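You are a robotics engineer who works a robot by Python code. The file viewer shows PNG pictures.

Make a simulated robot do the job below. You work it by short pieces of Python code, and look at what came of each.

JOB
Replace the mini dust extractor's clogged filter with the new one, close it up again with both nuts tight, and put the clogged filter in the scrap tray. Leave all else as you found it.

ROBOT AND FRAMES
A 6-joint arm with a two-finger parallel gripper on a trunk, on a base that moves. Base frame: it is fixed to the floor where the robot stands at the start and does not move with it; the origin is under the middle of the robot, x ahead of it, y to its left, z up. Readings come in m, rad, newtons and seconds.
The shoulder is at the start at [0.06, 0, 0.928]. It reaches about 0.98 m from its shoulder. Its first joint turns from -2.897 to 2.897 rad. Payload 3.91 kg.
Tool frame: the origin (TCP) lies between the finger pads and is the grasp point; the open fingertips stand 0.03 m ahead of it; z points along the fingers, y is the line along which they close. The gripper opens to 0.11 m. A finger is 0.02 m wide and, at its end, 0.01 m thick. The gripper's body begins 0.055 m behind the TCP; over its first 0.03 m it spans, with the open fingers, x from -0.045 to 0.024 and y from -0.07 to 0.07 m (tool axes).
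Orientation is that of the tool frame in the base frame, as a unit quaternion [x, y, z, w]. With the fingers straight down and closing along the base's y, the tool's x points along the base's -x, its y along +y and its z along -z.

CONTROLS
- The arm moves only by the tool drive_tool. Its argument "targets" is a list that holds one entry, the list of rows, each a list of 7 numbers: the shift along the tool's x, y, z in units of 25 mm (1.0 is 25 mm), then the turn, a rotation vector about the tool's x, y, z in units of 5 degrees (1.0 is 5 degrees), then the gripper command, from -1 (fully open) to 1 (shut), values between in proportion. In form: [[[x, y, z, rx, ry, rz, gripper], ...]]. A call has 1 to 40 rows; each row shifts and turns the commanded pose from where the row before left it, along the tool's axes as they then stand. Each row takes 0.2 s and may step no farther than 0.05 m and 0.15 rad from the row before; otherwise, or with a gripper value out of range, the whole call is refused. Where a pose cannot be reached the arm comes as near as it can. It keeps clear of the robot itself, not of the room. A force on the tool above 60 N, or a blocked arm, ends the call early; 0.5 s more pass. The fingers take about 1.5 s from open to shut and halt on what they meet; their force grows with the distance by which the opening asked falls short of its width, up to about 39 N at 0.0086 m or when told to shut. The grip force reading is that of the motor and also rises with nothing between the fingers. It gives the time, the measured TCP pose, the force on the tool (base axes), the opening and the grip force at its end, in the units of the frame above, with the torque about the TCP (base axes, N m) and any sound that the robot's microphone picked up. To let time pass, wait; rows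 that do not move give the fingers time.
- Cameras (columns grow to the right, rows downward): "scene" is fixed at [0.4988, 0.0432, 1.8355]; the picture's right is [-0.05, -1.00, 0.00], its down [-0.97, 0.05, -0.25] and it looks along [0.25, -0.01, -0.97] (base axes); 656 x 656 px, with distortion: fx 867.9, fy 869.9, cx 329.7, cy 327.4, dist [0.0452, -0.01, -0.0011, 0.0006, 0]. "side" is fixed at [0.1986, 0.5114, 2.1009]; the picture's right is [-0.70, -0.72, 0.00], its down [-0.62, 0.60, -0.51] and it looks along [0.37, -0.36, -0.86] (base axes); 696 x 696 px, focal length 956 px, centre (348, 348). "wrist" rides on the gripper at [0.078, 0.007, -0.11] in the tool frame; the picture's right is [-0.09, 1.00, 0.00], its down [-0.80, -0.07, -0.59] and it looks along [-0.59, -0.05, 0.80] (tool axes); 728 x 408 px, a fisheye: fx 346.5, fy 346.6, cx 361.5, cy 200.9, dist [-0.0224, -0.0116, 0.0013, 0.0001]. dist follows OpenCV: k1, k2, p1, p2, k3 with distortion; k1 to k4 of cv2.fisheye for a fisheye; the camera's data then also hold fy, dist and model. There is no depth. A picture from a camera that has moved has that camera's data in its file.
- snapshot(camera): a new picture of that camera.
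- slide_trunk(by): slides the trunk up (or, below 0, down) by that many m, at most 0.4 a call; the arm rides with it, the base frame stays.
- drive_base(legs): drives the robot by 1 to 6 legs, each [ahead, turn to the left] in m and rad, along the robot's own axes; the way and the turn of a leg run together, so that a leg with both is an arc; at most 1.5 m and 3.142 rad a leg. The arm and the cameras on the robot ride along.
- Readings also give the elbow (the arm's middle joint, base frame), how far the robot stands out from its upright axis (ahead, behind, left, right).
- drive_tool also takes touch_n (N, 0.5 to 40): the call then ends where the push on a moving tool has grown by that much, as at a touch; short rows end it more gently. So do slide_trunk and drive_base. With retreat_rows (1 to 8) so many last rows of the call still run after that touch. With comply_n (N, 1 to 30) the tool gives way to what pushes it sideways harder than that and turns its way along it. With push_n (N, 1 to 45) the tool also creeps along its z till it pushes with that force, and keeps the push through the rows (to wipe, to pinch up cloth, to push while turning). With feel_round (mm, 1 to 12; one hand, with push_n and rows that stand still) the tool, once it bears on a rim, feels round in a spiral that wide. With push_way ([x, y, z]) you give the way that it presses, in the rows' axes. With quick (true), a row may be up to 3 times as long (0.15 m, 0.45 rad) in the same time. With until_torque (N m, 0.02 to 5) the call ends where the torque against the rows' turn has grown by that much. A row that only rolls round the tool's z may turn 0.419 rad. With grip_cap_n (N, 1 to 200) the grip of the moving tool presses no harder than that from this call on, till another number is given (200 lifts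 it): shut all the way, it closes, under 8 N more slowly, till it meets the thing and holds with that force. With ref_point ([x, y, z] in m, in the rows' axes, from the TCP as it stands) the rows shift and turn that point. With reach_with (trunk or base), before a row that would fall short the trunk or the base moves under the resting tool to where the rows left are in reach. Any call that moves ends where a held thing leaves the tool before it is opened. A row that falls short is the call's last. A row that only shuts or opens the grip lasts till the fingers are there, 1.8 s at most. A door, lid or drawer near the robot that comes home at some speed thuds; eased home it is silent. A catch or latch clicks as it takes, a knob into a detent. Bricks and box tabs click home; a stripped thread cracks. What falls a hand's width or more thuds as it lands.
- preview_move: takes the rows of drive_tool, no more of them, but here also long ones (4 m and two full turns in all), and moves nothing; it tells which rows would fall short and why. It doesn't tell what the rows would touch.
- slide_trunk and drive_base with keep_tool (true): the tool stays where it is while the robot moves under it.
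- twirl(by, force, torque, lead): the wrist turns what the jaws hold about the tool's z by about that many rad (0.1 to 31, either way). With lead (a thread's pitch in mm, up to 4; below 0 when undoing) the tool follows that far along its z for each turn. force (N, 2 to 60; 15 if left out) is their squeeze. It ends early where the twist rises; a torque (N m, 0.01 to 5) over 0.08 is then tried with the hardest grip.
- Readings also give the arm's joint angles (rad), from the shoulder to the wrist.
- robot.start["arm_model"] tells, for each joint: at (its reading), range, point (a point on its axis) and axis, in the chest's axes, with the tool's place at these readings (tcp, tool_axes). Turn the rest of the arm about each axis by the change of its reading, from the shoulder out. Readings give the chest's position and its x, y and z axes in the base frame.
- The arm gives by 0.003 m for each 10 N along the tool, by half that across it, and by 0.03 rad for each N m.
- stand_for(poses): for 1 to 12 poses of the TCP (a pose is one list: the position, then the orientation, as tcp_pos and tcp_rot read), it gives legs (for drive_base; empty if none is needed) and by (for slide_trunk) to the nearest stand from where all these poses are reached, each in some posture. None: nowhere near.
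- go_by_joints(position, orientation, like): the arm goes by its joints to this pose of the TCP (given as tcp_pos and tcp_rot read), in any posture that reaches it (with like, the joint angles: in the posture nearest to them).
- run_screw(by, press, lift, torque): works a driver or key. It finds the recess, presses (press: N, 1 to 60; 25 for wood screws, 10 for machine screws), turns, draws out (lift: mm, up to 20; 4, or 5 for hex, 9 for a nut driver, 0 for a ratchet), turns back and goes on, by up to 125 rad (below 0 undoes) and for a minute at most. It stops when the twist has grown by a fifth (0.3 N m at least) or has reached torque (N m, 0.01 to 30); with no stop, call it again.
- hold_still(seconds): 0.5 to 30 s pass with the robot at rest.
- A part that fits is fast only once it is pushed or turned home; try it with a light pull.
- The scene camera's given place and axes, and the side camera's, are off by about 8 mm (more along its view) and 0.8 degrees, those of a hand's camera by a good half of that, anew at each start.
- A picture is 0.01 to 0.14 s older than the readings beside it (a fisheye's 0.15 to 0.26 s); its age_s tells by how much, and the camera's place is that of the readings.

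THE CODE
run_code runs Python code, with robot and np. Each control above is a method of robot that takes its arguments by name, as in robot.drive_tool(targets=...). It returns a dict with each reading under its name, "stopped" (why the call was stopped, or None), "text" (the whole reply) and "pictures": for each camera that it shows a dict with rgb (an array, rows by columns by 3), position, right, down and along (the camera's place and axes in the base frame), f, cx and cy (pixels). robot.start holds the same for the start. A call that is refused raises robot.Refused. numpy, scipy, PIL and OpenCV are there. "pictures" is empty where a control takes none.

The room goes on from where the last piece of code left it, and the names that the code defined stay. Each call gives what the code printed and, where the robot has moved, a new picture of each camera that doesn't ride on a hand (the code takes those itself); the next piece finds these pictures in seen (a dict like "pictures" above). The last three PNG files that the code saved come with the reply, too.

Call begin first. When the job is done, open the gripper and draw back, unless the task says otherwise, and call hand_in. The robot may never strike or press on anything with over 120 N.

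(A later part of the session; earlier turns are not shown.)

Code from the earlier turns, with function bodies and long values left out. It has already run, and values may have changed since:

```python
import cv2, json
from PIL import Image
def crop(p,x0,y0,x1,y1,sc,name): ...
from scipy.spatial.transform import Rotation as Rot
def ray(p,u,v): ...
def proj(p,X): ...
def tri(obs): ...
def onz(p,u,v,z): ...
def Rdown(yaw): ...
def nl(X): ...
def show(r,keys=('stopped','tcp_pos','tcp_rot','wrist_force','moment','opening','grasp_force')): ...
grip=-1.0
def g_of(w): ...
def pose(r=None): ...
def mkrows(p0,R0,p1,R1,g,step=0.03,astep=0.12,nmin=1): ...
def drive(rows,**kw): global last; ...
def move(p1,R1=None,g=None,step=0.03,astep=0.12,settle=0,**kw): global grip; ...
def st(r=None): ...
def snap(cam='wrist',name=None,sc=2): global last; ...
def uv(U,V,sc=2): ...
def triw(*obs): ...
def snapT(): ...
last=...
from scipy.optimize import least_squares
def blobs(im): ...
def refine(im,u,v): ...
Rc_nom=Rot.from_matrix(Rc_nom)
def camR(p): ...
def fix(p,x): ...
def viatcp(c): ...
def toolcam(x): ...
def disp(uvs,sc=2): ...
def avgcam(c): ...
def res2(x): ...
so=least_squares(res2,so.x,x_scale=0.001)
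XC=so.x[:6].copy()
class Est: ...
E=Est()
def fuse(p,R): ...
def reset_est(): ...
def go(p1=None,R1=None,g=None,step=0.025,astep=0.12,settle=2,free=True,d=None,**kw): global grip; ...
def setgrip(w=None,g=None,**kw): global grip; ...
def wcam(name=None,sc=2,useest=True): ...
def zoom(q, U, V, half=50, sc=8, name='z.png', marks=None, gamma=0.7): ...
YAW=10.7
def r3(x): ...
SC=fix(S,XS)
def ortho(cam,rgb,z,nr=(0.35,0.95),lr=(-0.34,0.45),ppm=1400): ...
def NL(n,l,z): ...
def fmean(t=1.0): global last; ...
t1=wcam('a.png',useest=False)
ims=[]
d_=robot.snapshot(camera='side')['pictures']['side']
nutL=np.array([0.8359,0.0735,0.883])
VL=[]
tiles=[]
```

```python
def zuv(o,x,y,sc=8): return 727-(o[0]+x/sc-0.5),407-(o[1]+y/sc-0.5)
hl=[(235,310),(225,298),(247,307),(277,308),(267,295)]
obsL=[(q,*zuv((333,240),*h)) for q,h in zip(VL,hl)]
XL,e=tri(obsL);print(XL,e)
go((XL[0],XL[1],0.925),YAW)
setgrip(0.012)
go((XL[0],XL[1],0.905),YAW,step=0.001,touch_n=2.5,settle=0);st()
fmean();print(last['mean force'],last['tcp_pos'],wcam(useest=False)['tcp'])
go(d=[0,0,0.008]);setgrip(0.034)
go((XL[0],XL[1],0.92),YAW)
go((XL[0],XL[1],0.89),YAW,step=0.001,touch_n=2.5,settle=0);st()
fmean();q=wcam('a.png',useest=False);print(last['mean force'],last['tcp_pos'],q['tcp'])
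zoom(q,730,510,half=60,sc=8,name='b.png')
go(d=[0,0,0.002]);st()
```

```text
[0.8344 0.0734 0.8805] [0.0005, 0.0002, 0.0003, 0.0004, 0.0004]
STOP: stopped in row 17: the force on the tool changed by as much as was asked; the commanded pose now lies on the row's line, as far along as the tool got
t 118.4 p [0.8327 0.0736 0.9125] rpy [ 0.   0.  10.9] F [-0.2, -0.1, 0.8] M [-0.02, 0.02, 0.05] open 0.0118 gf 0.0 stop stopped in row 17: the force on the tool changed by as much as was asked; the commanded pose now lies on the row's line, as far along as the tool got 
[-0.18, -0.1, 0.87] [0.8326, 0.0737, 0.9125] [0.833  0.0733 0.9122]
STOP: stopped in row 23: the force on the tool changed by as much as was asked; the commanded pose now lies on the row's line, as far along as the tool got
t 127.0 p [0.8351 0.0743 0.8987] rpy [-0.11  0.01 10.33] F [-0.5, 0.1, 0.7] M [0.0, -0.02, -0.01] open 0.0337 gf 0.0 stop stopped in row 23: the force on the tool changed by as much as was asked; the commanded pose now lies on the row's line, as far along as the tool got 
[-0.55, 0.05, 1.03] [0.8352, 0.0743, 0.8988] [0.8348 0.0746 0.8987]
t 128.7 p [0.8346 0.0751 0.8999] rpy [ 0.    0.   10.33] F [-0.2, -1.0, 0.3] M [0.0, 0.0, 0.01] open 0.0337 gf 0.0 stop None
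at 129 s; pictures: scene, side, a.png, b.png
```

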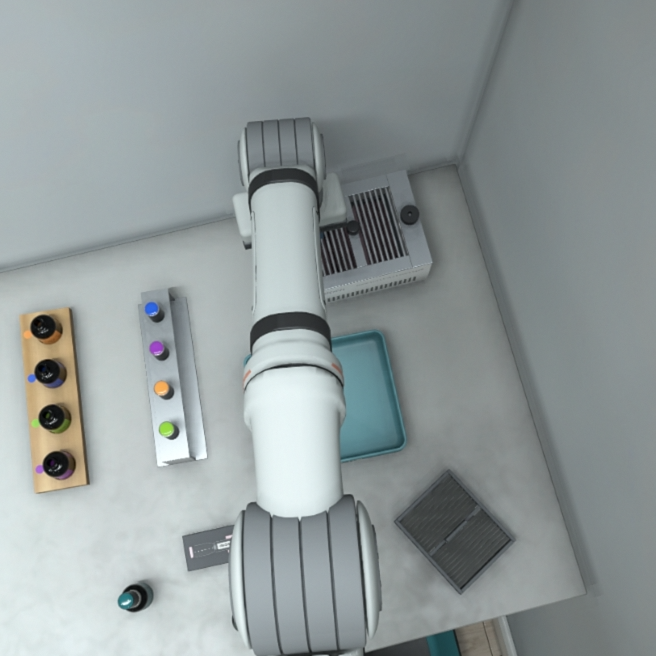

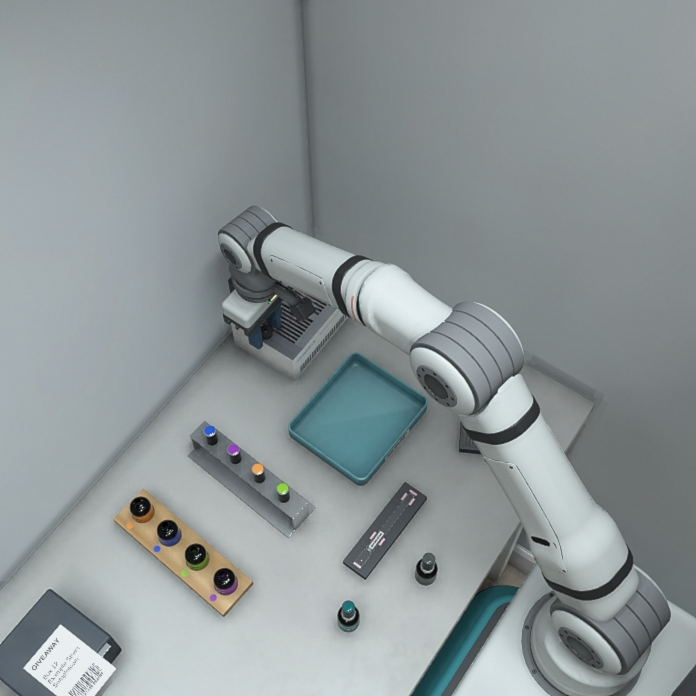

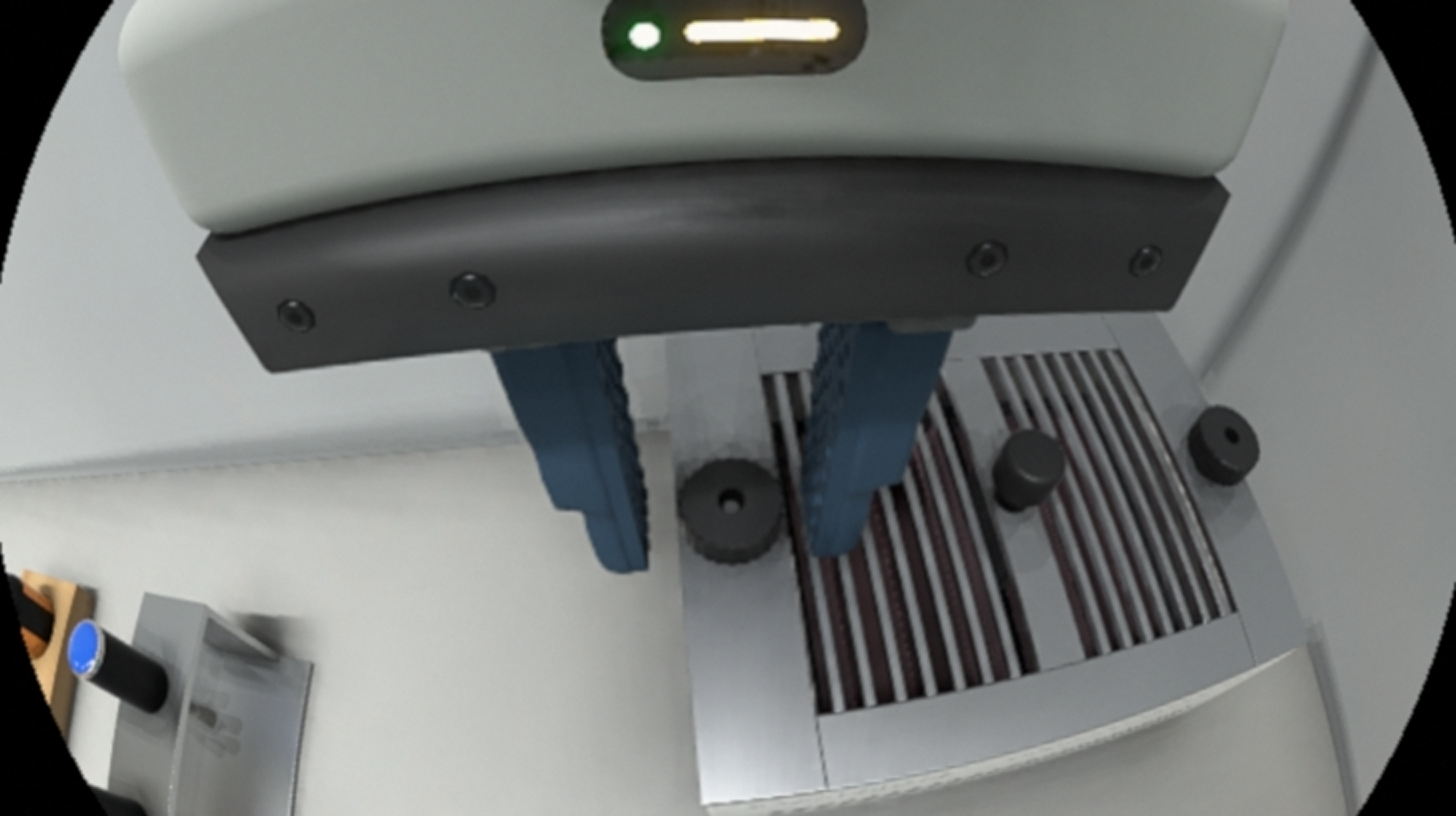

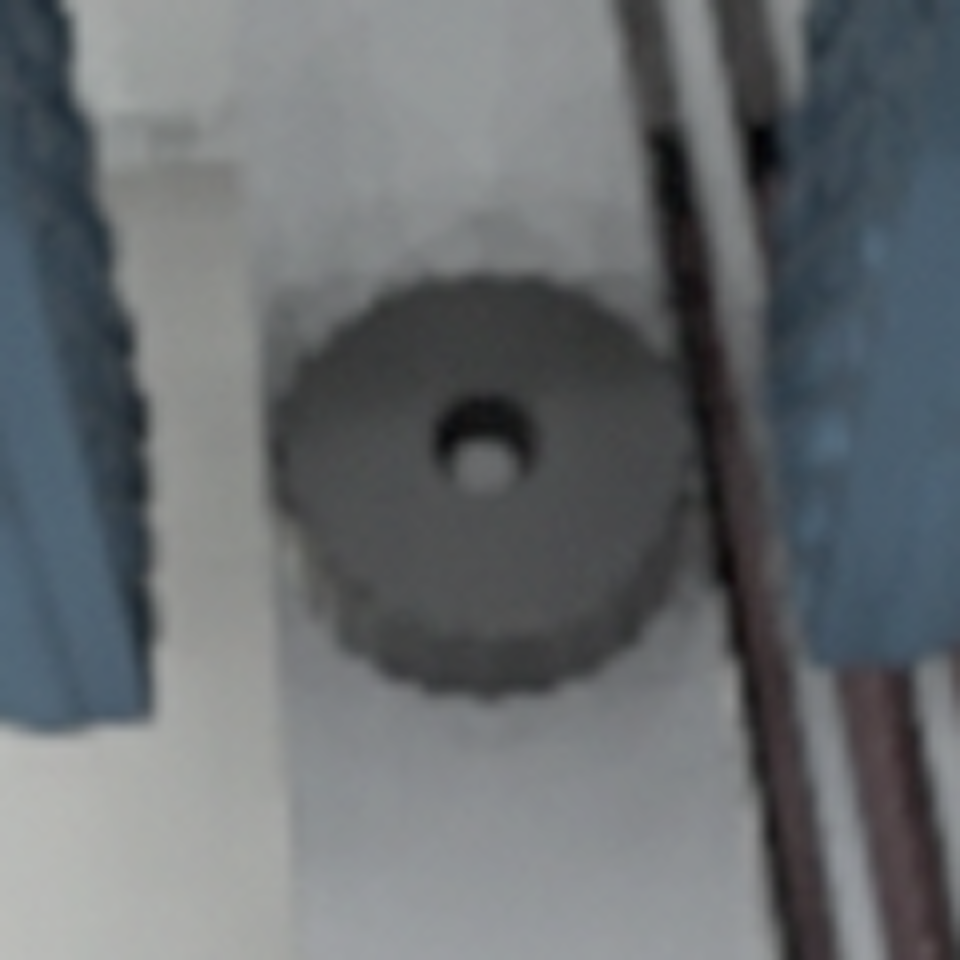

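```python
def unfix(q,x):
    R=camR(q)*Rot.from_rotvec(x[3:6]).inv();r=dict(q);r['position']=q['position']-R.apply(x[:3]);M=R.as_matrix()
    r['right'],r['down'],r['along']=M[:,0],M[:,1],M[:,2];return r
qa=q
obsL2=obsL+[(qa,*zuv((305,195),486,442))]
rawL=[(unfix(c,XC),u,v) for c,u,v in obsL2]
def res3(x):
    X=np.array([x[24],x[25],0.8825])
    r=np.concatenate([proj(fix(c,x),X)[0]-(u,v) for c,u,v in rawL])
    return np.concatenate([res2(x[:24]),2*r])
s4=least_squares(res3,np.r_[so.x,XL[:2]],x_scale=0.001)
print('tool dt',Rc_nom.apply(s4.x[:3]),'rot deg',np.degrees(s4.x[3:6]),'tips',s4.fun[-20:-12]/2,'nut',s4.fun[-12:]/2,s4.x[24:]);print(s4.x[6:24].reshape(6,3), np.sqrt(np.mean(s4.fun[:-26]**2)))
XC=s4.x[:6].copy();TC=toolcam(XC)
nutL=np.array([*s4.x[24:],0.8825])
def in_tool(u,v,zt):
    o,d=ray(TC,u,v);return o+d*(zt-o[2])/d[2]
print('nut in tool',in_tool(*zuv((305,195),486,442),0.8987-0.8825))
```

```text
tool dt [-0.0075 -0.003   0.005 ] rot deg [-0.4461  0.363   0.2301] tips [-0.0027 -1.4352 -0.5939 -0.4548 -0.2548 -1.9787  0.4145  0.443 ] nut [-0.5193  0.8945  0.5047  0.3888  0.7955 -0.2372  0.0505 -0.0403 -1.456
  1.431   0.1955  1.1058] [0.8339 0.0734]
[[0.5158 0.0777 0.8123]
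 [0.5072 0.0896 0.8138]
 [0.5203 0.0917 0.8141]
 [0.4947 0.1613 0.814 ]
 [0.5101 0.1657 0.8114]
 [0.4953 0.2106 0.8104]] 0.7774935604383876
nut in tool [ 0.0016 -0.001   0.0162]
at 129 s; pictures: none, as the robot has not moved
```

```python
def holeuv(q,guess,half=14):
    # centre of the nut's top from the dark crescent's outer arc is awkward; show it instead
    pass
go((nutL[0],nutL[1],0.901),YAW);go(None,YAW-60,settle=3);st()
q=wcam();c1,o=zoom(q,730,510,half=36,sc=8,name=None,marks=[q['tcp']+q['R'].apply([0,0,q['tcp'][2]-0.8825])])
setgrip(g=1,grip_cap_n=30);fmean();st();print(last['mean force'])
q=wcam();c2,o=zoom(q,730,510,half=36,sc=8,name=None,marks=[q['tcp']+q['R'].apply([0,0,q['tcp'][2]-0.8825])])
ph=-60
for i in range(10):
    ph+=1.5
    go(None,YAW+ph,free=False,settle=1);print(ph,last['moment'],last['wrist_force'])
q=wcam('b.png');c3,o=zoom(q,730,510,half=36,sc=8,name=None)
Image.fromarray(np.hstack([c1,c2])).save('a.png')
```

```text
t 131.8 p [0.8348 0.0722 0.9024] rpy [ -0.15   0.06 -48.93] F [-0.5, -0.8, 0.2] M [-0.03, 0.01, 0.0] open 0.0337 gf 0.1 stop None 
t 134.2 p [0.8344 0.0728 0.9023] rpy [  0.1   -0.21 -49.29] F [1.4, 3.3, -0.5] M [0.03, -0.15, 0.02] open 0.0192 gf 26.2 stop None 
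[2.04, 2.55, 0.27]
-58.5 [0.06, 0.03, -0.03] [3.1, 2.4, 1.2]
-57.0 [0.01, 0.01, -0.07] [-0.1, 2.8, -0.1]
-55.5 [-0.01, -0.01, -0.03] [0.8, 2.9, 1.3]
-54.0 [-0.03, -0.03, -0.04] [-0.6, 3.2, 0.0]
-52.5 [-0.01, 0.02, -0.07] [3.3, 2.3, 0.8]
-51.0 [-0.02, 0.0, -0.03] [0.2, 3.3, 0.0]
-49.5 [0.01, 0.0, -0.07] [0.3, 0.3, 0.8]
-48.0 [0.02, 0.01, -0.05] [-0.6, -0.5, 1.3]
-46.5 [0.0, -0.04, 0.02] [-0.9, -0.2, -0.7]
-45.0 [0.04, -0.06, -0.07] [-1.0, -0.5, -4.1]
at 140 s; pictures: scene, side, b.png, a.png
```

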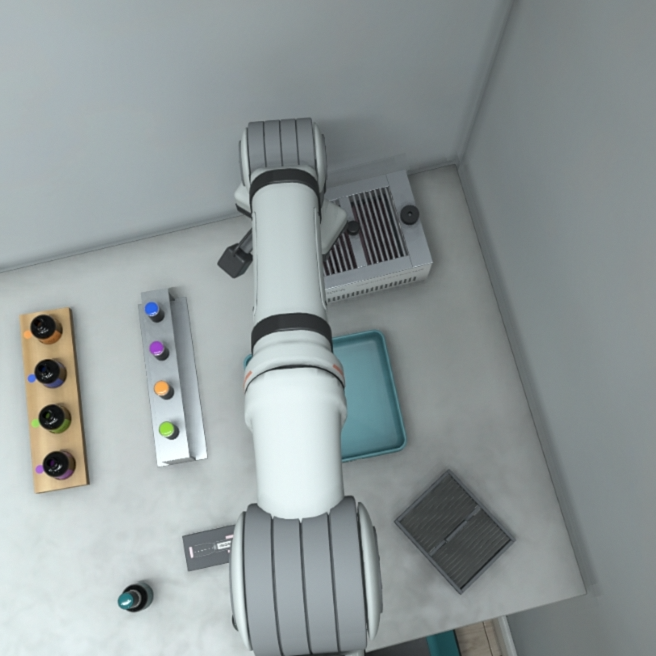

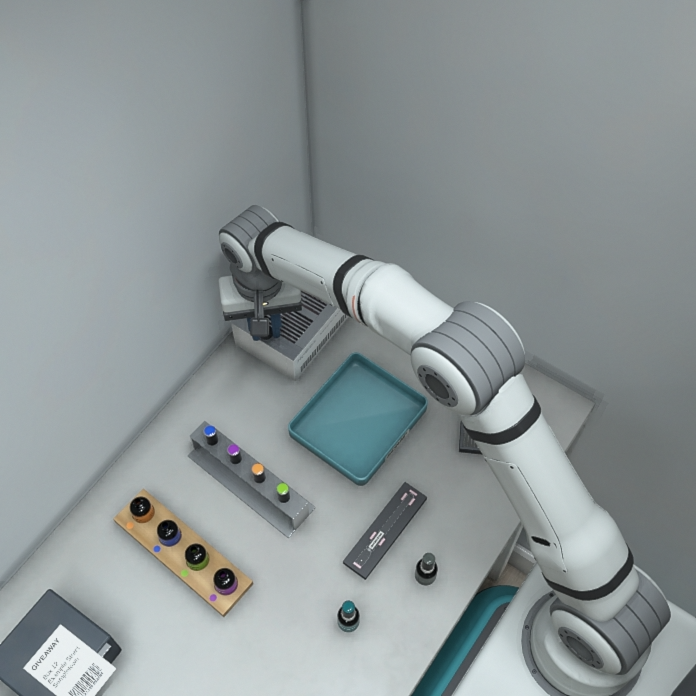

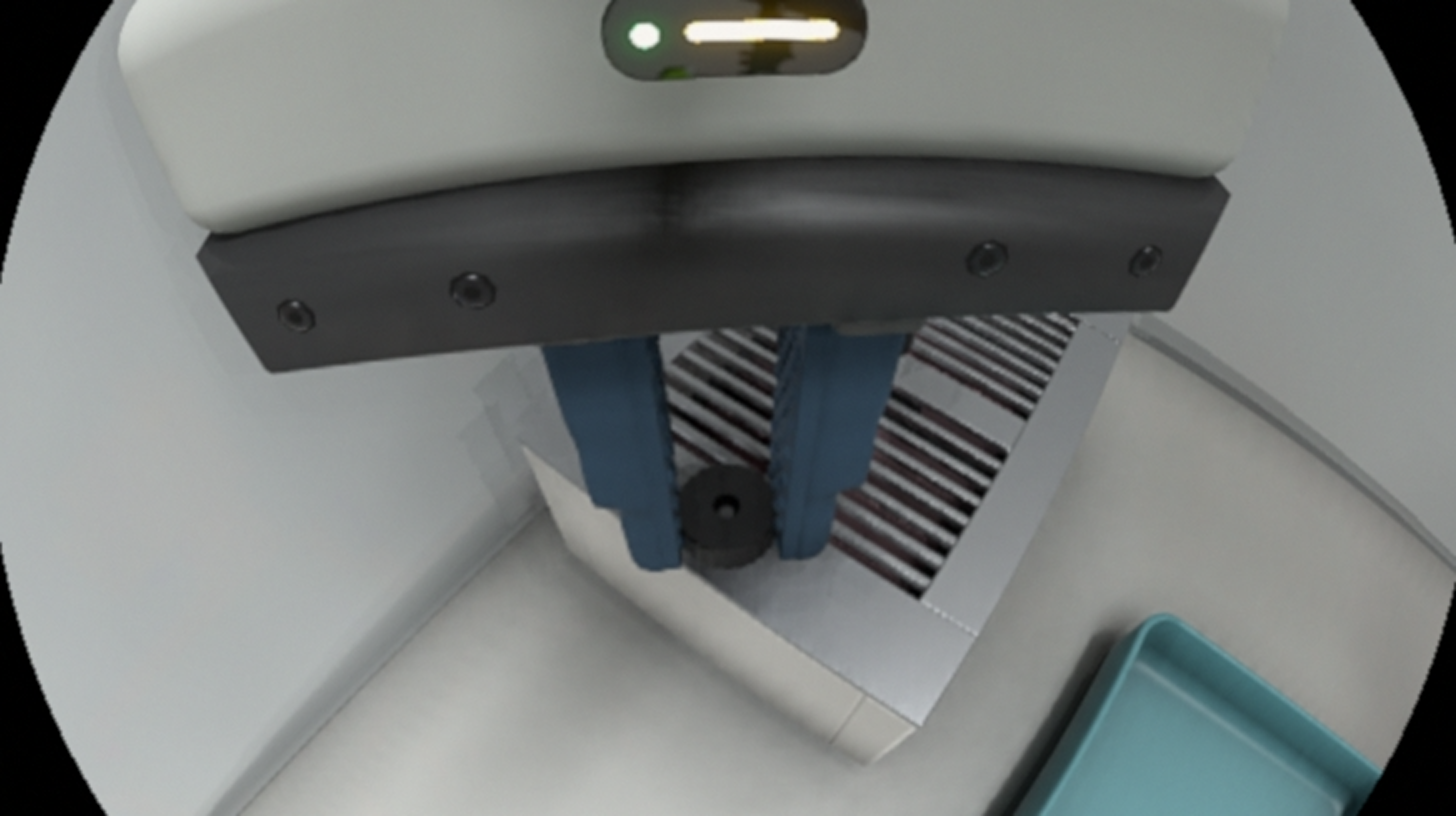

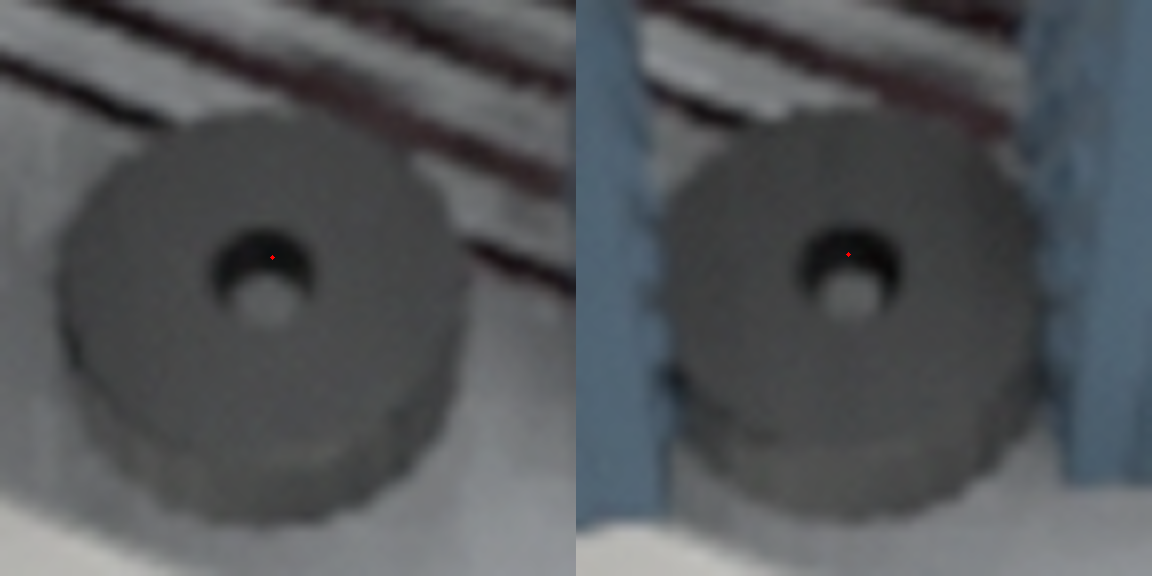

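```python
def roll(ph,dz=0,g=None,astep=0.3,settle=2,**kw):
    # pure roll about the tool's z (plus optional rise), from the tracked pose
    global grip
    if g is not None: grip=g
    R1=Rdown(YAW+ph);rv=(E.R.inv()*R1).as_rotvec()
    n=int(np.ceil(abs(rv[2])/(astep if dz==0 else min(astep,0.145))));n=max(n,1)
    rows=[[0,0,float(-dz/n/0.025),0,0,float(np.degrees(rv[2])/n/5),float(grip)]]*n+[[0,0,0,0,0,0,float(grip)]]*settle
    drive(rows,**kw)
    if last['stopped']: reset_est();print('STOP',last['stopped'])
    else: E.R=E.R*Rot.from_rotvec([0,0,rv[2]]);E.p=E.p+[0,0,dz]
    return last
def phnow(): return (pose()[1]*Rot.from_quat([0,1,0,0]).inv()).as_euler('xyz',degrees=True)[2]-YAW
def brief(tag=''):
    print(tag,'ph %.0f'%phnow(),'p',np.array(last['tcp_pos']),'F',last.get('mean force',last['wrist_force']),'Mz',last['moment'][2],'o',last['opening'],last['stopped'] or '',[l for l in last['text'].split('\n') if 'sound' in l or 'heard' in l] or '')
tiles=[]
turned=15
roll(60,0.0);brief('turn');turned+=105
for i in range(5):
    setgrip(0.030);roll(-60);fuse(*pose())
    q=wcam();tiles.append(zoom(q,730,505,half=32,sc=8,name=None,marks=[q['tcp']+q['R'].apply([0,0,0.019])])[0])
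    setgrip(g=1,grip_cap_n=15);brief('grip')
    roll(60,0.0);brief('turn');turned+=120
setgrip(0.030);roll(-60)
q=wcam('b.png');tiles.append(zoom(q,730,505,half=32,sc=8,name=None,marks=[q['tcp']+q['R'].apply([0,0,0.019])])[0])
Image.fromarray(np.vstack([np.hstack(tiles[:3]),np.hstack(tiles[3:6])])).save('a.png');print(turned)
```

```text
turn ph 60 p [0.8343 0.0732 0.9025] F [-1.51, 2.94, -0.53] Mz -0.03 o 0.0192  
grip ph -60 p [0.8347 0.0724 0.9021] F [0.18, 1.57, -0.19] Mz 0.01 o 0.0208  
turn ph 60 p [0.8342 0.0742 0.9029] F [-0.92, 2.65, 0.45] Mz -0.02 o 0.0208  
grip ph -60 p [0.8345 0.0724 0.9041] F [-0.59, -0.34, 0.5] Mz 0.0 o 0.0212  
turn ph 60 p [0.8345 0.0726 0.9043] F [-0.93, -0.11, 4.72] Mz 0.03 o 0.0212  
grip ph -60 p [0.8346 0.0718 0.9027] F [0.05, 0.05, 0.35] Mz -0.04 o 0.0198  
turn ph 60 p [0.8331 0.0732 0.9042] F [-0.68, 2.58, 1.02] Mz -0.03 o 0.0198  
grip ph -60 p [0.8351 0.0725 0.9022] F [-0.5, -0.05, 0.2] Mz -0.03 o 0.0211  
turn ph 60 p [0.8352 0.0725 0.9025] F [-0.34, 0.11, 0.25] Mz 0.03 o 0.0211  
grip ph -60 p [0.8349 0.0721 0.9007] F [-0.27, 0.01, -0.05] Mz 0.02 o 0.021  
turn ph 60 p [0.8338 0.0741 0.9008] F [-1.68, 2.07, -1.38] Mz -0.02 o 0.021  
720
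at 179 s; pictures: scene, side, b.png, a.png
```

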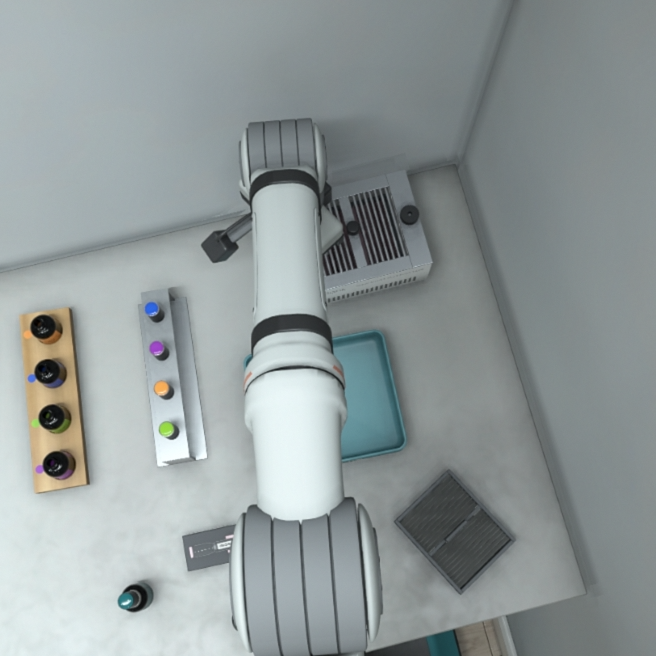

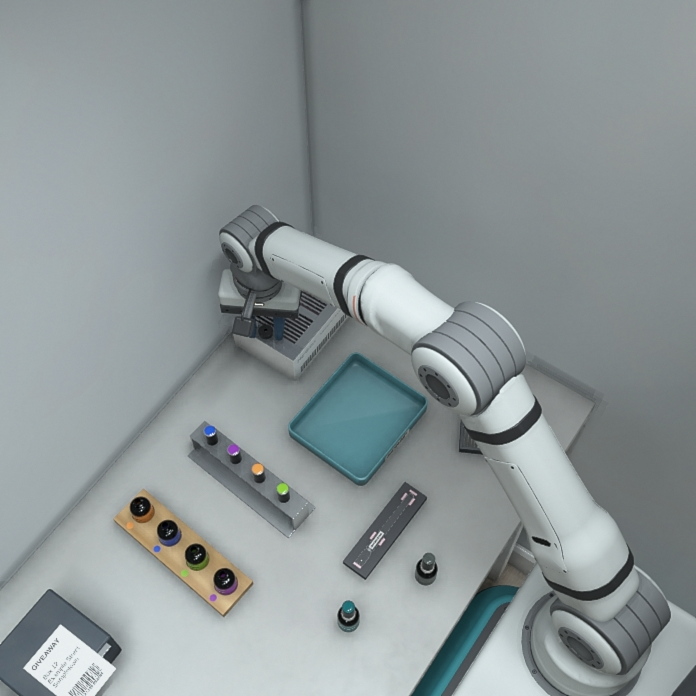

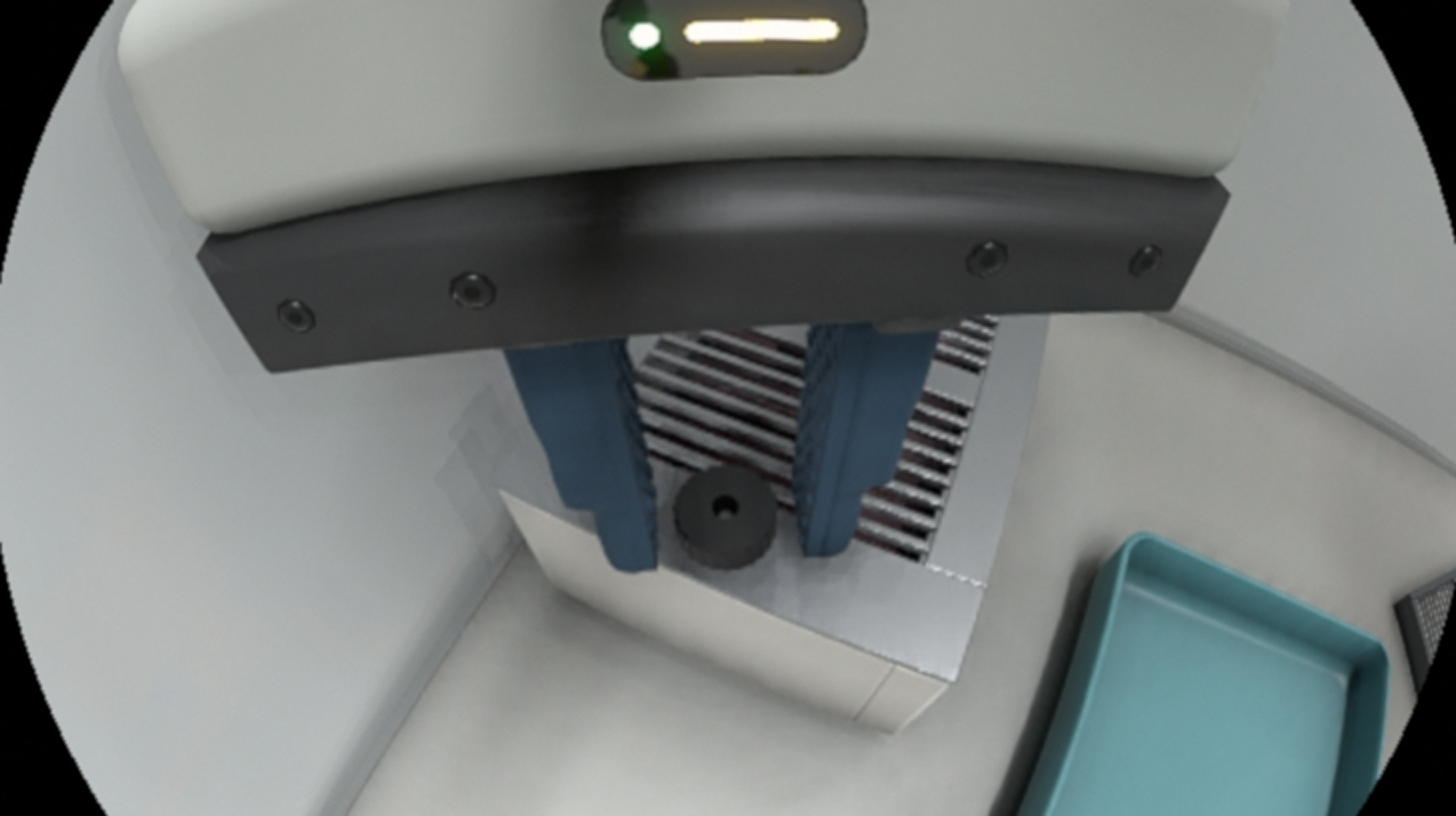

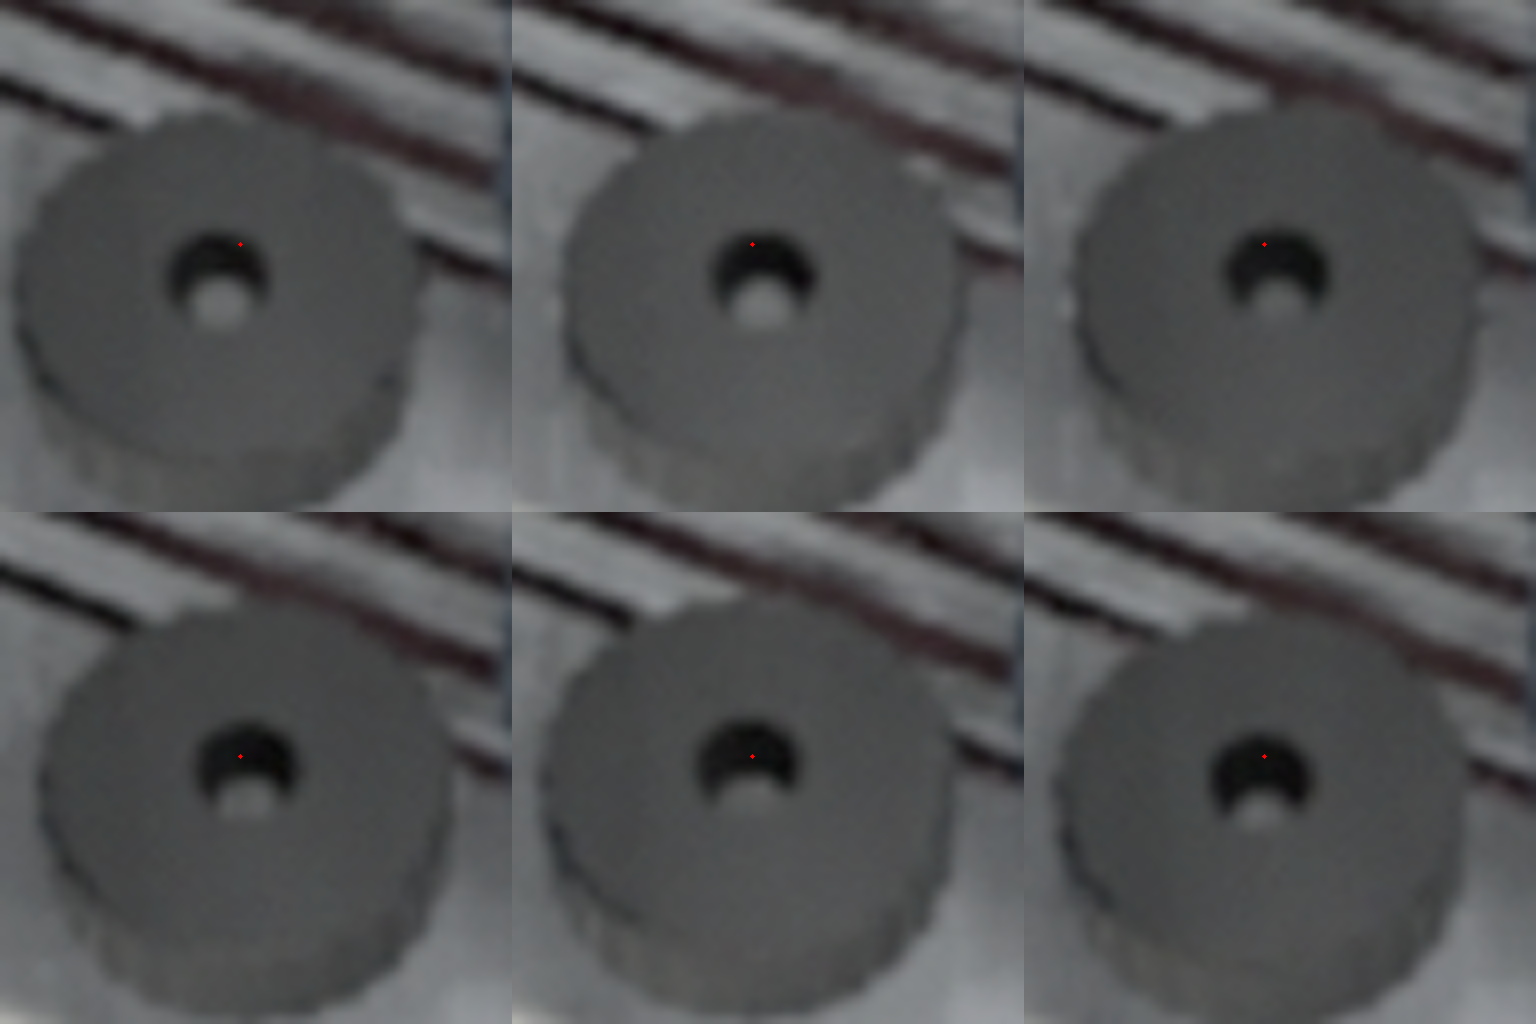

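```python
def Fm():
    return np.array(last.get('mean force',last['wrist_force']))
def pulltest(maxl=0.004):
    z0=E.p[2]
    while E.p[2]-z0<maxl-1e-6:
        go(d=[0,0,0.001],free=False,settle=3)
        if Fm()[2]<-1.3: return True,E.p[2]-z0
    return False,E.p[2]-z0
def undo(nut,turned,ph0,ph1,nmax,z0=0.9015,verbose=True):
    # starts open, anywhere round the nut
    for i in range(nmax):
        zt=z0+0.0008*turned/360
        go((nut[0],nut[1],zt),YAW+ph0,astep=0.145,settle=2)
        if last['stopped']: return turned,'stop'
        setgrip(g=1,grip_cap_n=15);f0=Fm();o=last['opening']
        if not 0.017<o<0.023: brief('odd grip');return turned,'odd'
        roll(ph1,0.0008*(ph1-ph0)/360);f1=Fm();mz=last['moment'][2];turned+=ph1-ph0
        if last['stopped']: return turned,'stop'
        held,l=pulltest()
        if verbose: print('%.2f turns'%(turned/360),'grip',f0[:2].round(1),'end',f1.round(1),mz,'pull',Fm()[2],round(l*1000),np.array(last['tcp_pos']))
        if not held: return turned,'free'
        go(d=[0,0,-l],free=False,settle=1)
        setgrip(0.030)
    return turned,'more'
turnedL,why=undo(nutL,720,-60,60,9);print(why)
q=wcam('b.png');zoom(q,730,505,half=50,sc=8,name='a.png',marks=[q['tcp']+q['R'].apply([0,0,0.019])]);
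```

```text
2.33 turns grip [-0.6 -0.1] end [-0.1 -2.7  0.9] 0.04 pull -2.27 2 [0.8336 0.0728 0.9043]
2.67 turns grip [-0.3  0.2] end [ 2.3 -2.3  4.2] -0.03 pull -2.63 4 [0.8334 0.0731 0.9058]
3.00 turns grip [-0.3  0.1] end [1.8 1.7 0.5] 0.01 pull -0.07 4 [0.834  0.0734 0.9055]
free
at 215 s; pictures: scene, side, b.png, a.png
```

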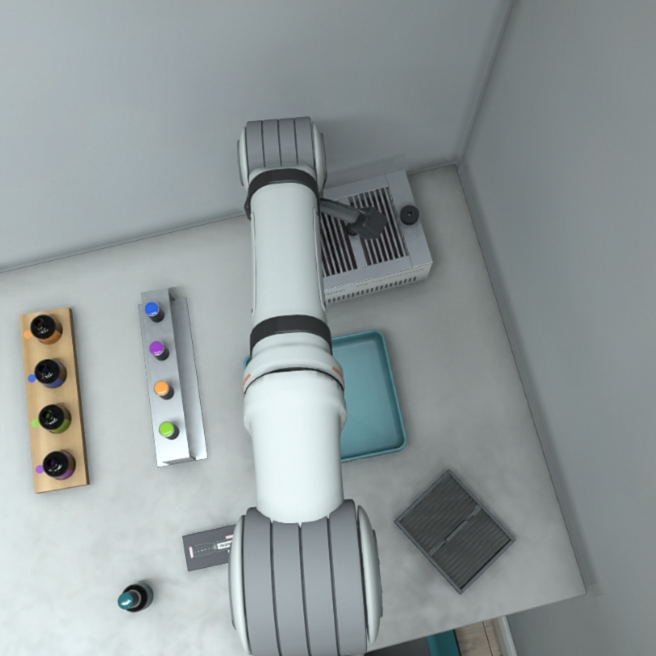

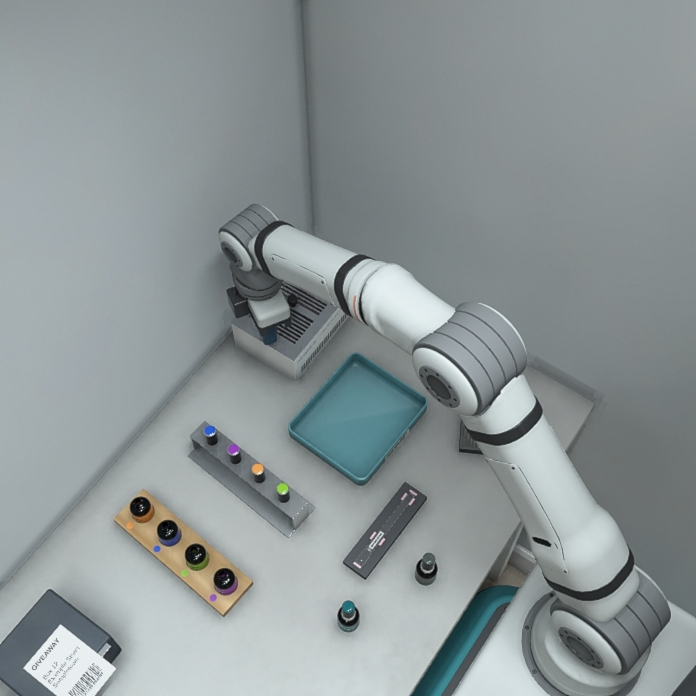

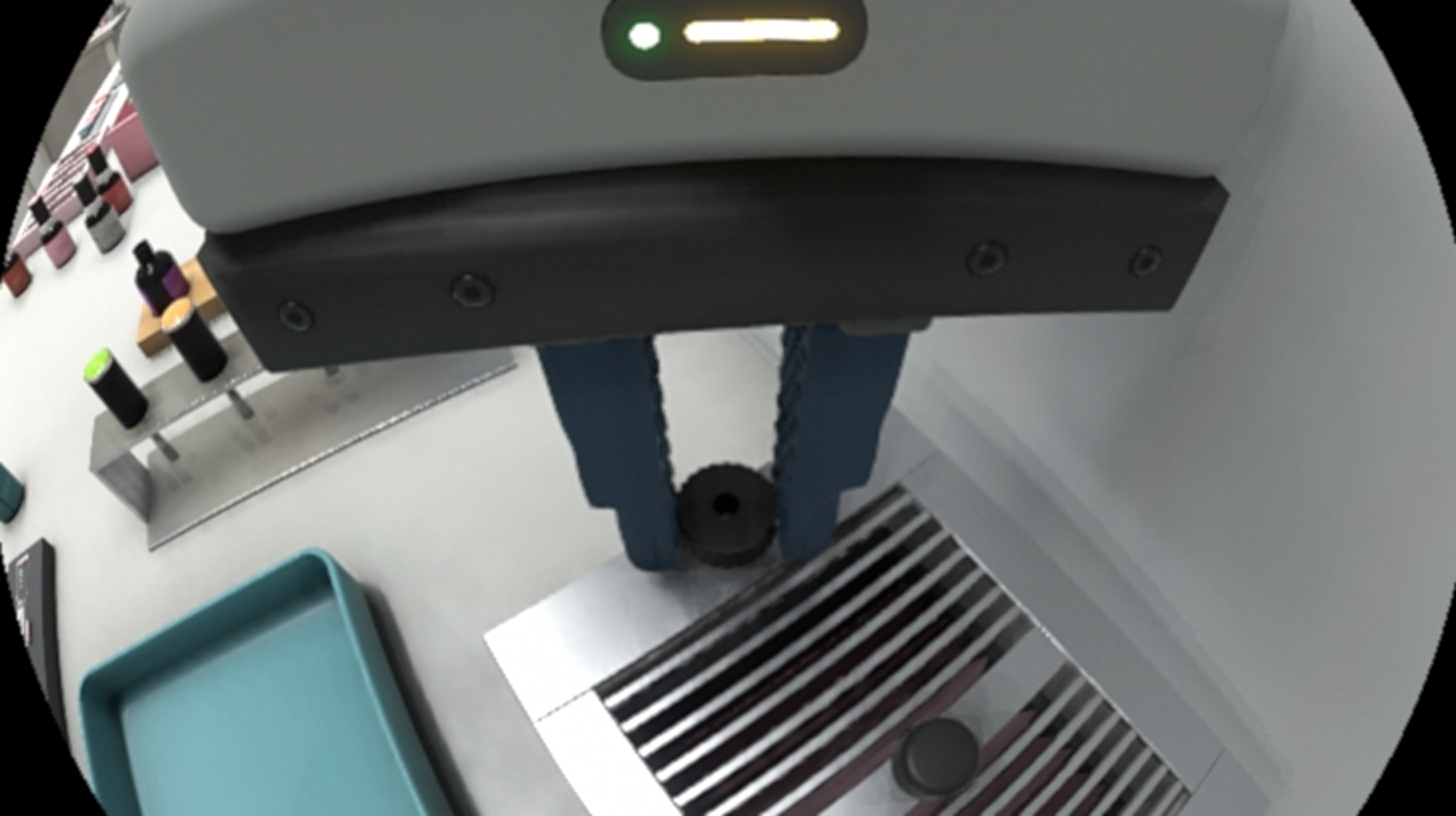

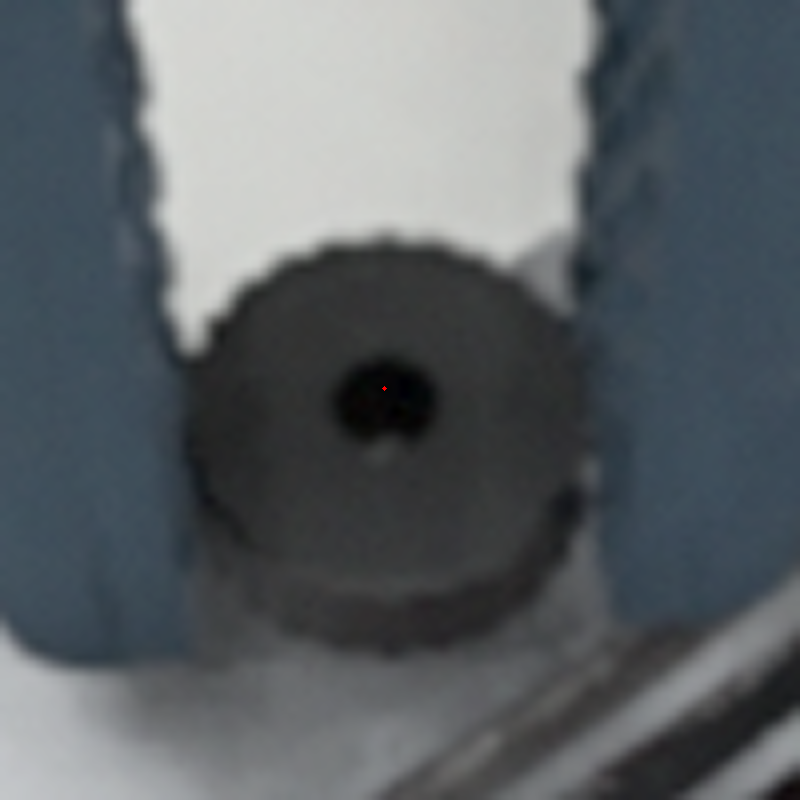

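```python
for i in range(4):
    go(d=[0,0,0.0015],free=False,settle=3);brief()
    if Fm()[2]<-2: break
q=wcam();zoom(q,730,505,half=50,sc=8,name='a.png',marks=[q['tcp']+q['R'].apply([0,0,0.019])]);
```

```text
ph 60 p [0.8327 0.0734 0.9084] F [-0.34, -0.23, 0.07] Mz -0.03 o 0.0211  
 ph 60 p [0.8331 0.0737 0.9094] F [0.5, 0.07, 0.04] Mz -0.02 o 0.0211  
 ph 60 p [0.8328 0.074  0.9126] F [-0.07, -0.19, -0.25] Mz 0.01 o 0.0211  
 ph 60 p [0.8324 0.074  0.9137] F [-0.2, 0.2, 0.02] Mz 0.0 o 0.0211
at 218 s; pictures: scene, side, a.png
```

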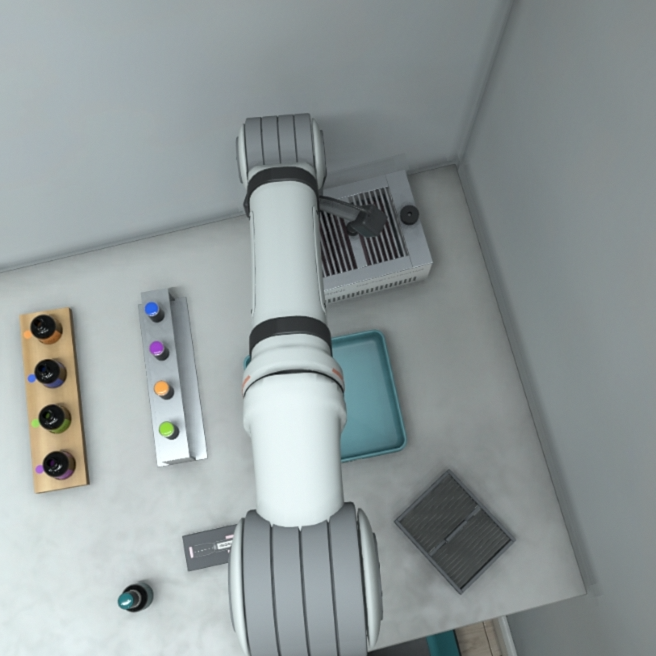

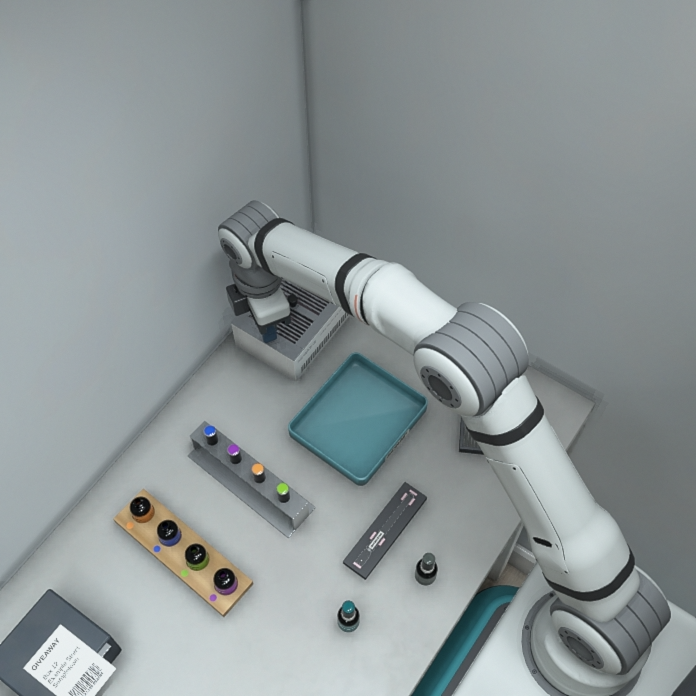

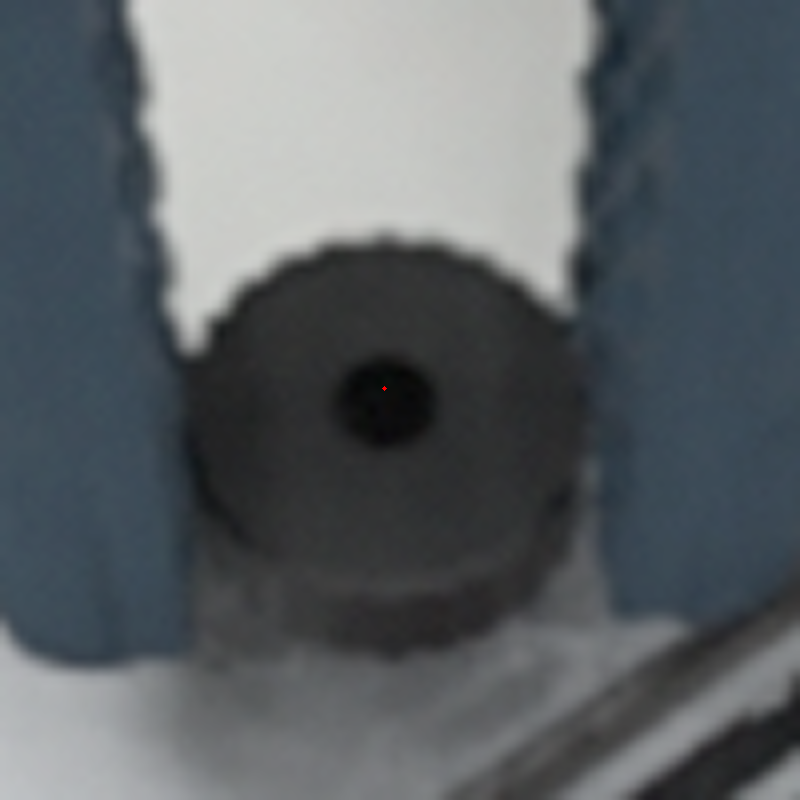

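```python
go(d=[0,0,0.012],step=0.002);brief()
go(d=[0,0,0.025],step=0.01);brief()
go((0.78,0.04,0.95),YAW);brief()
q=wcam('b.png')
parkL=NL(0.645,-0.215,0)
go(parkL+[0,0,0.92],YAW);go(parkL+[0,0,0.845],YAW,touch_n=4);brief()
go(parkL+[0,0,0.826],YAW,step=0.001,touch_n=2,settle=0);brief()
q=wcam();c1,_=zoom(q,730,505,half=40,sc=8,name=None)
zparkL=last['tcp_pos'][2]
```

```text
ph 60 p [0.834  0.0749 0.9251] F [-0.18, -0.05, 0.22] Mz -0.01 o 0.0211  
 ph 60 p [0.834  0.0742 0.9501] F [0.11, -0.03, 0.23] Mz 0.04 o 0.0211  
 ph 0 p [0.78   0.0396 0.9485] F [0.13, 0.22, 0.08] Mz -0.01 o 0.0211  
 ph 0 p [ 0.6747 -0.0932  0.8438] F [-0.08, -0.14, 0.04] Mz -0.01 o 0.0211  
STOP: stopped in row 15: the force on the tool changed by as much as was asked; the commanded pose now lies on the row's line, as far along as the tool got
 ph 0 p [ 0.6744 -0.0933  0.8319] F [0.1, 0.0, 1.6] Mz -0.04 o 0.0211 stopped in row 15: the force on the tool changed by as much as was asked; the commanded pose now lies on the row's line, as far along as the tool got
at 233 s; pictures: scene, side, b.png
```

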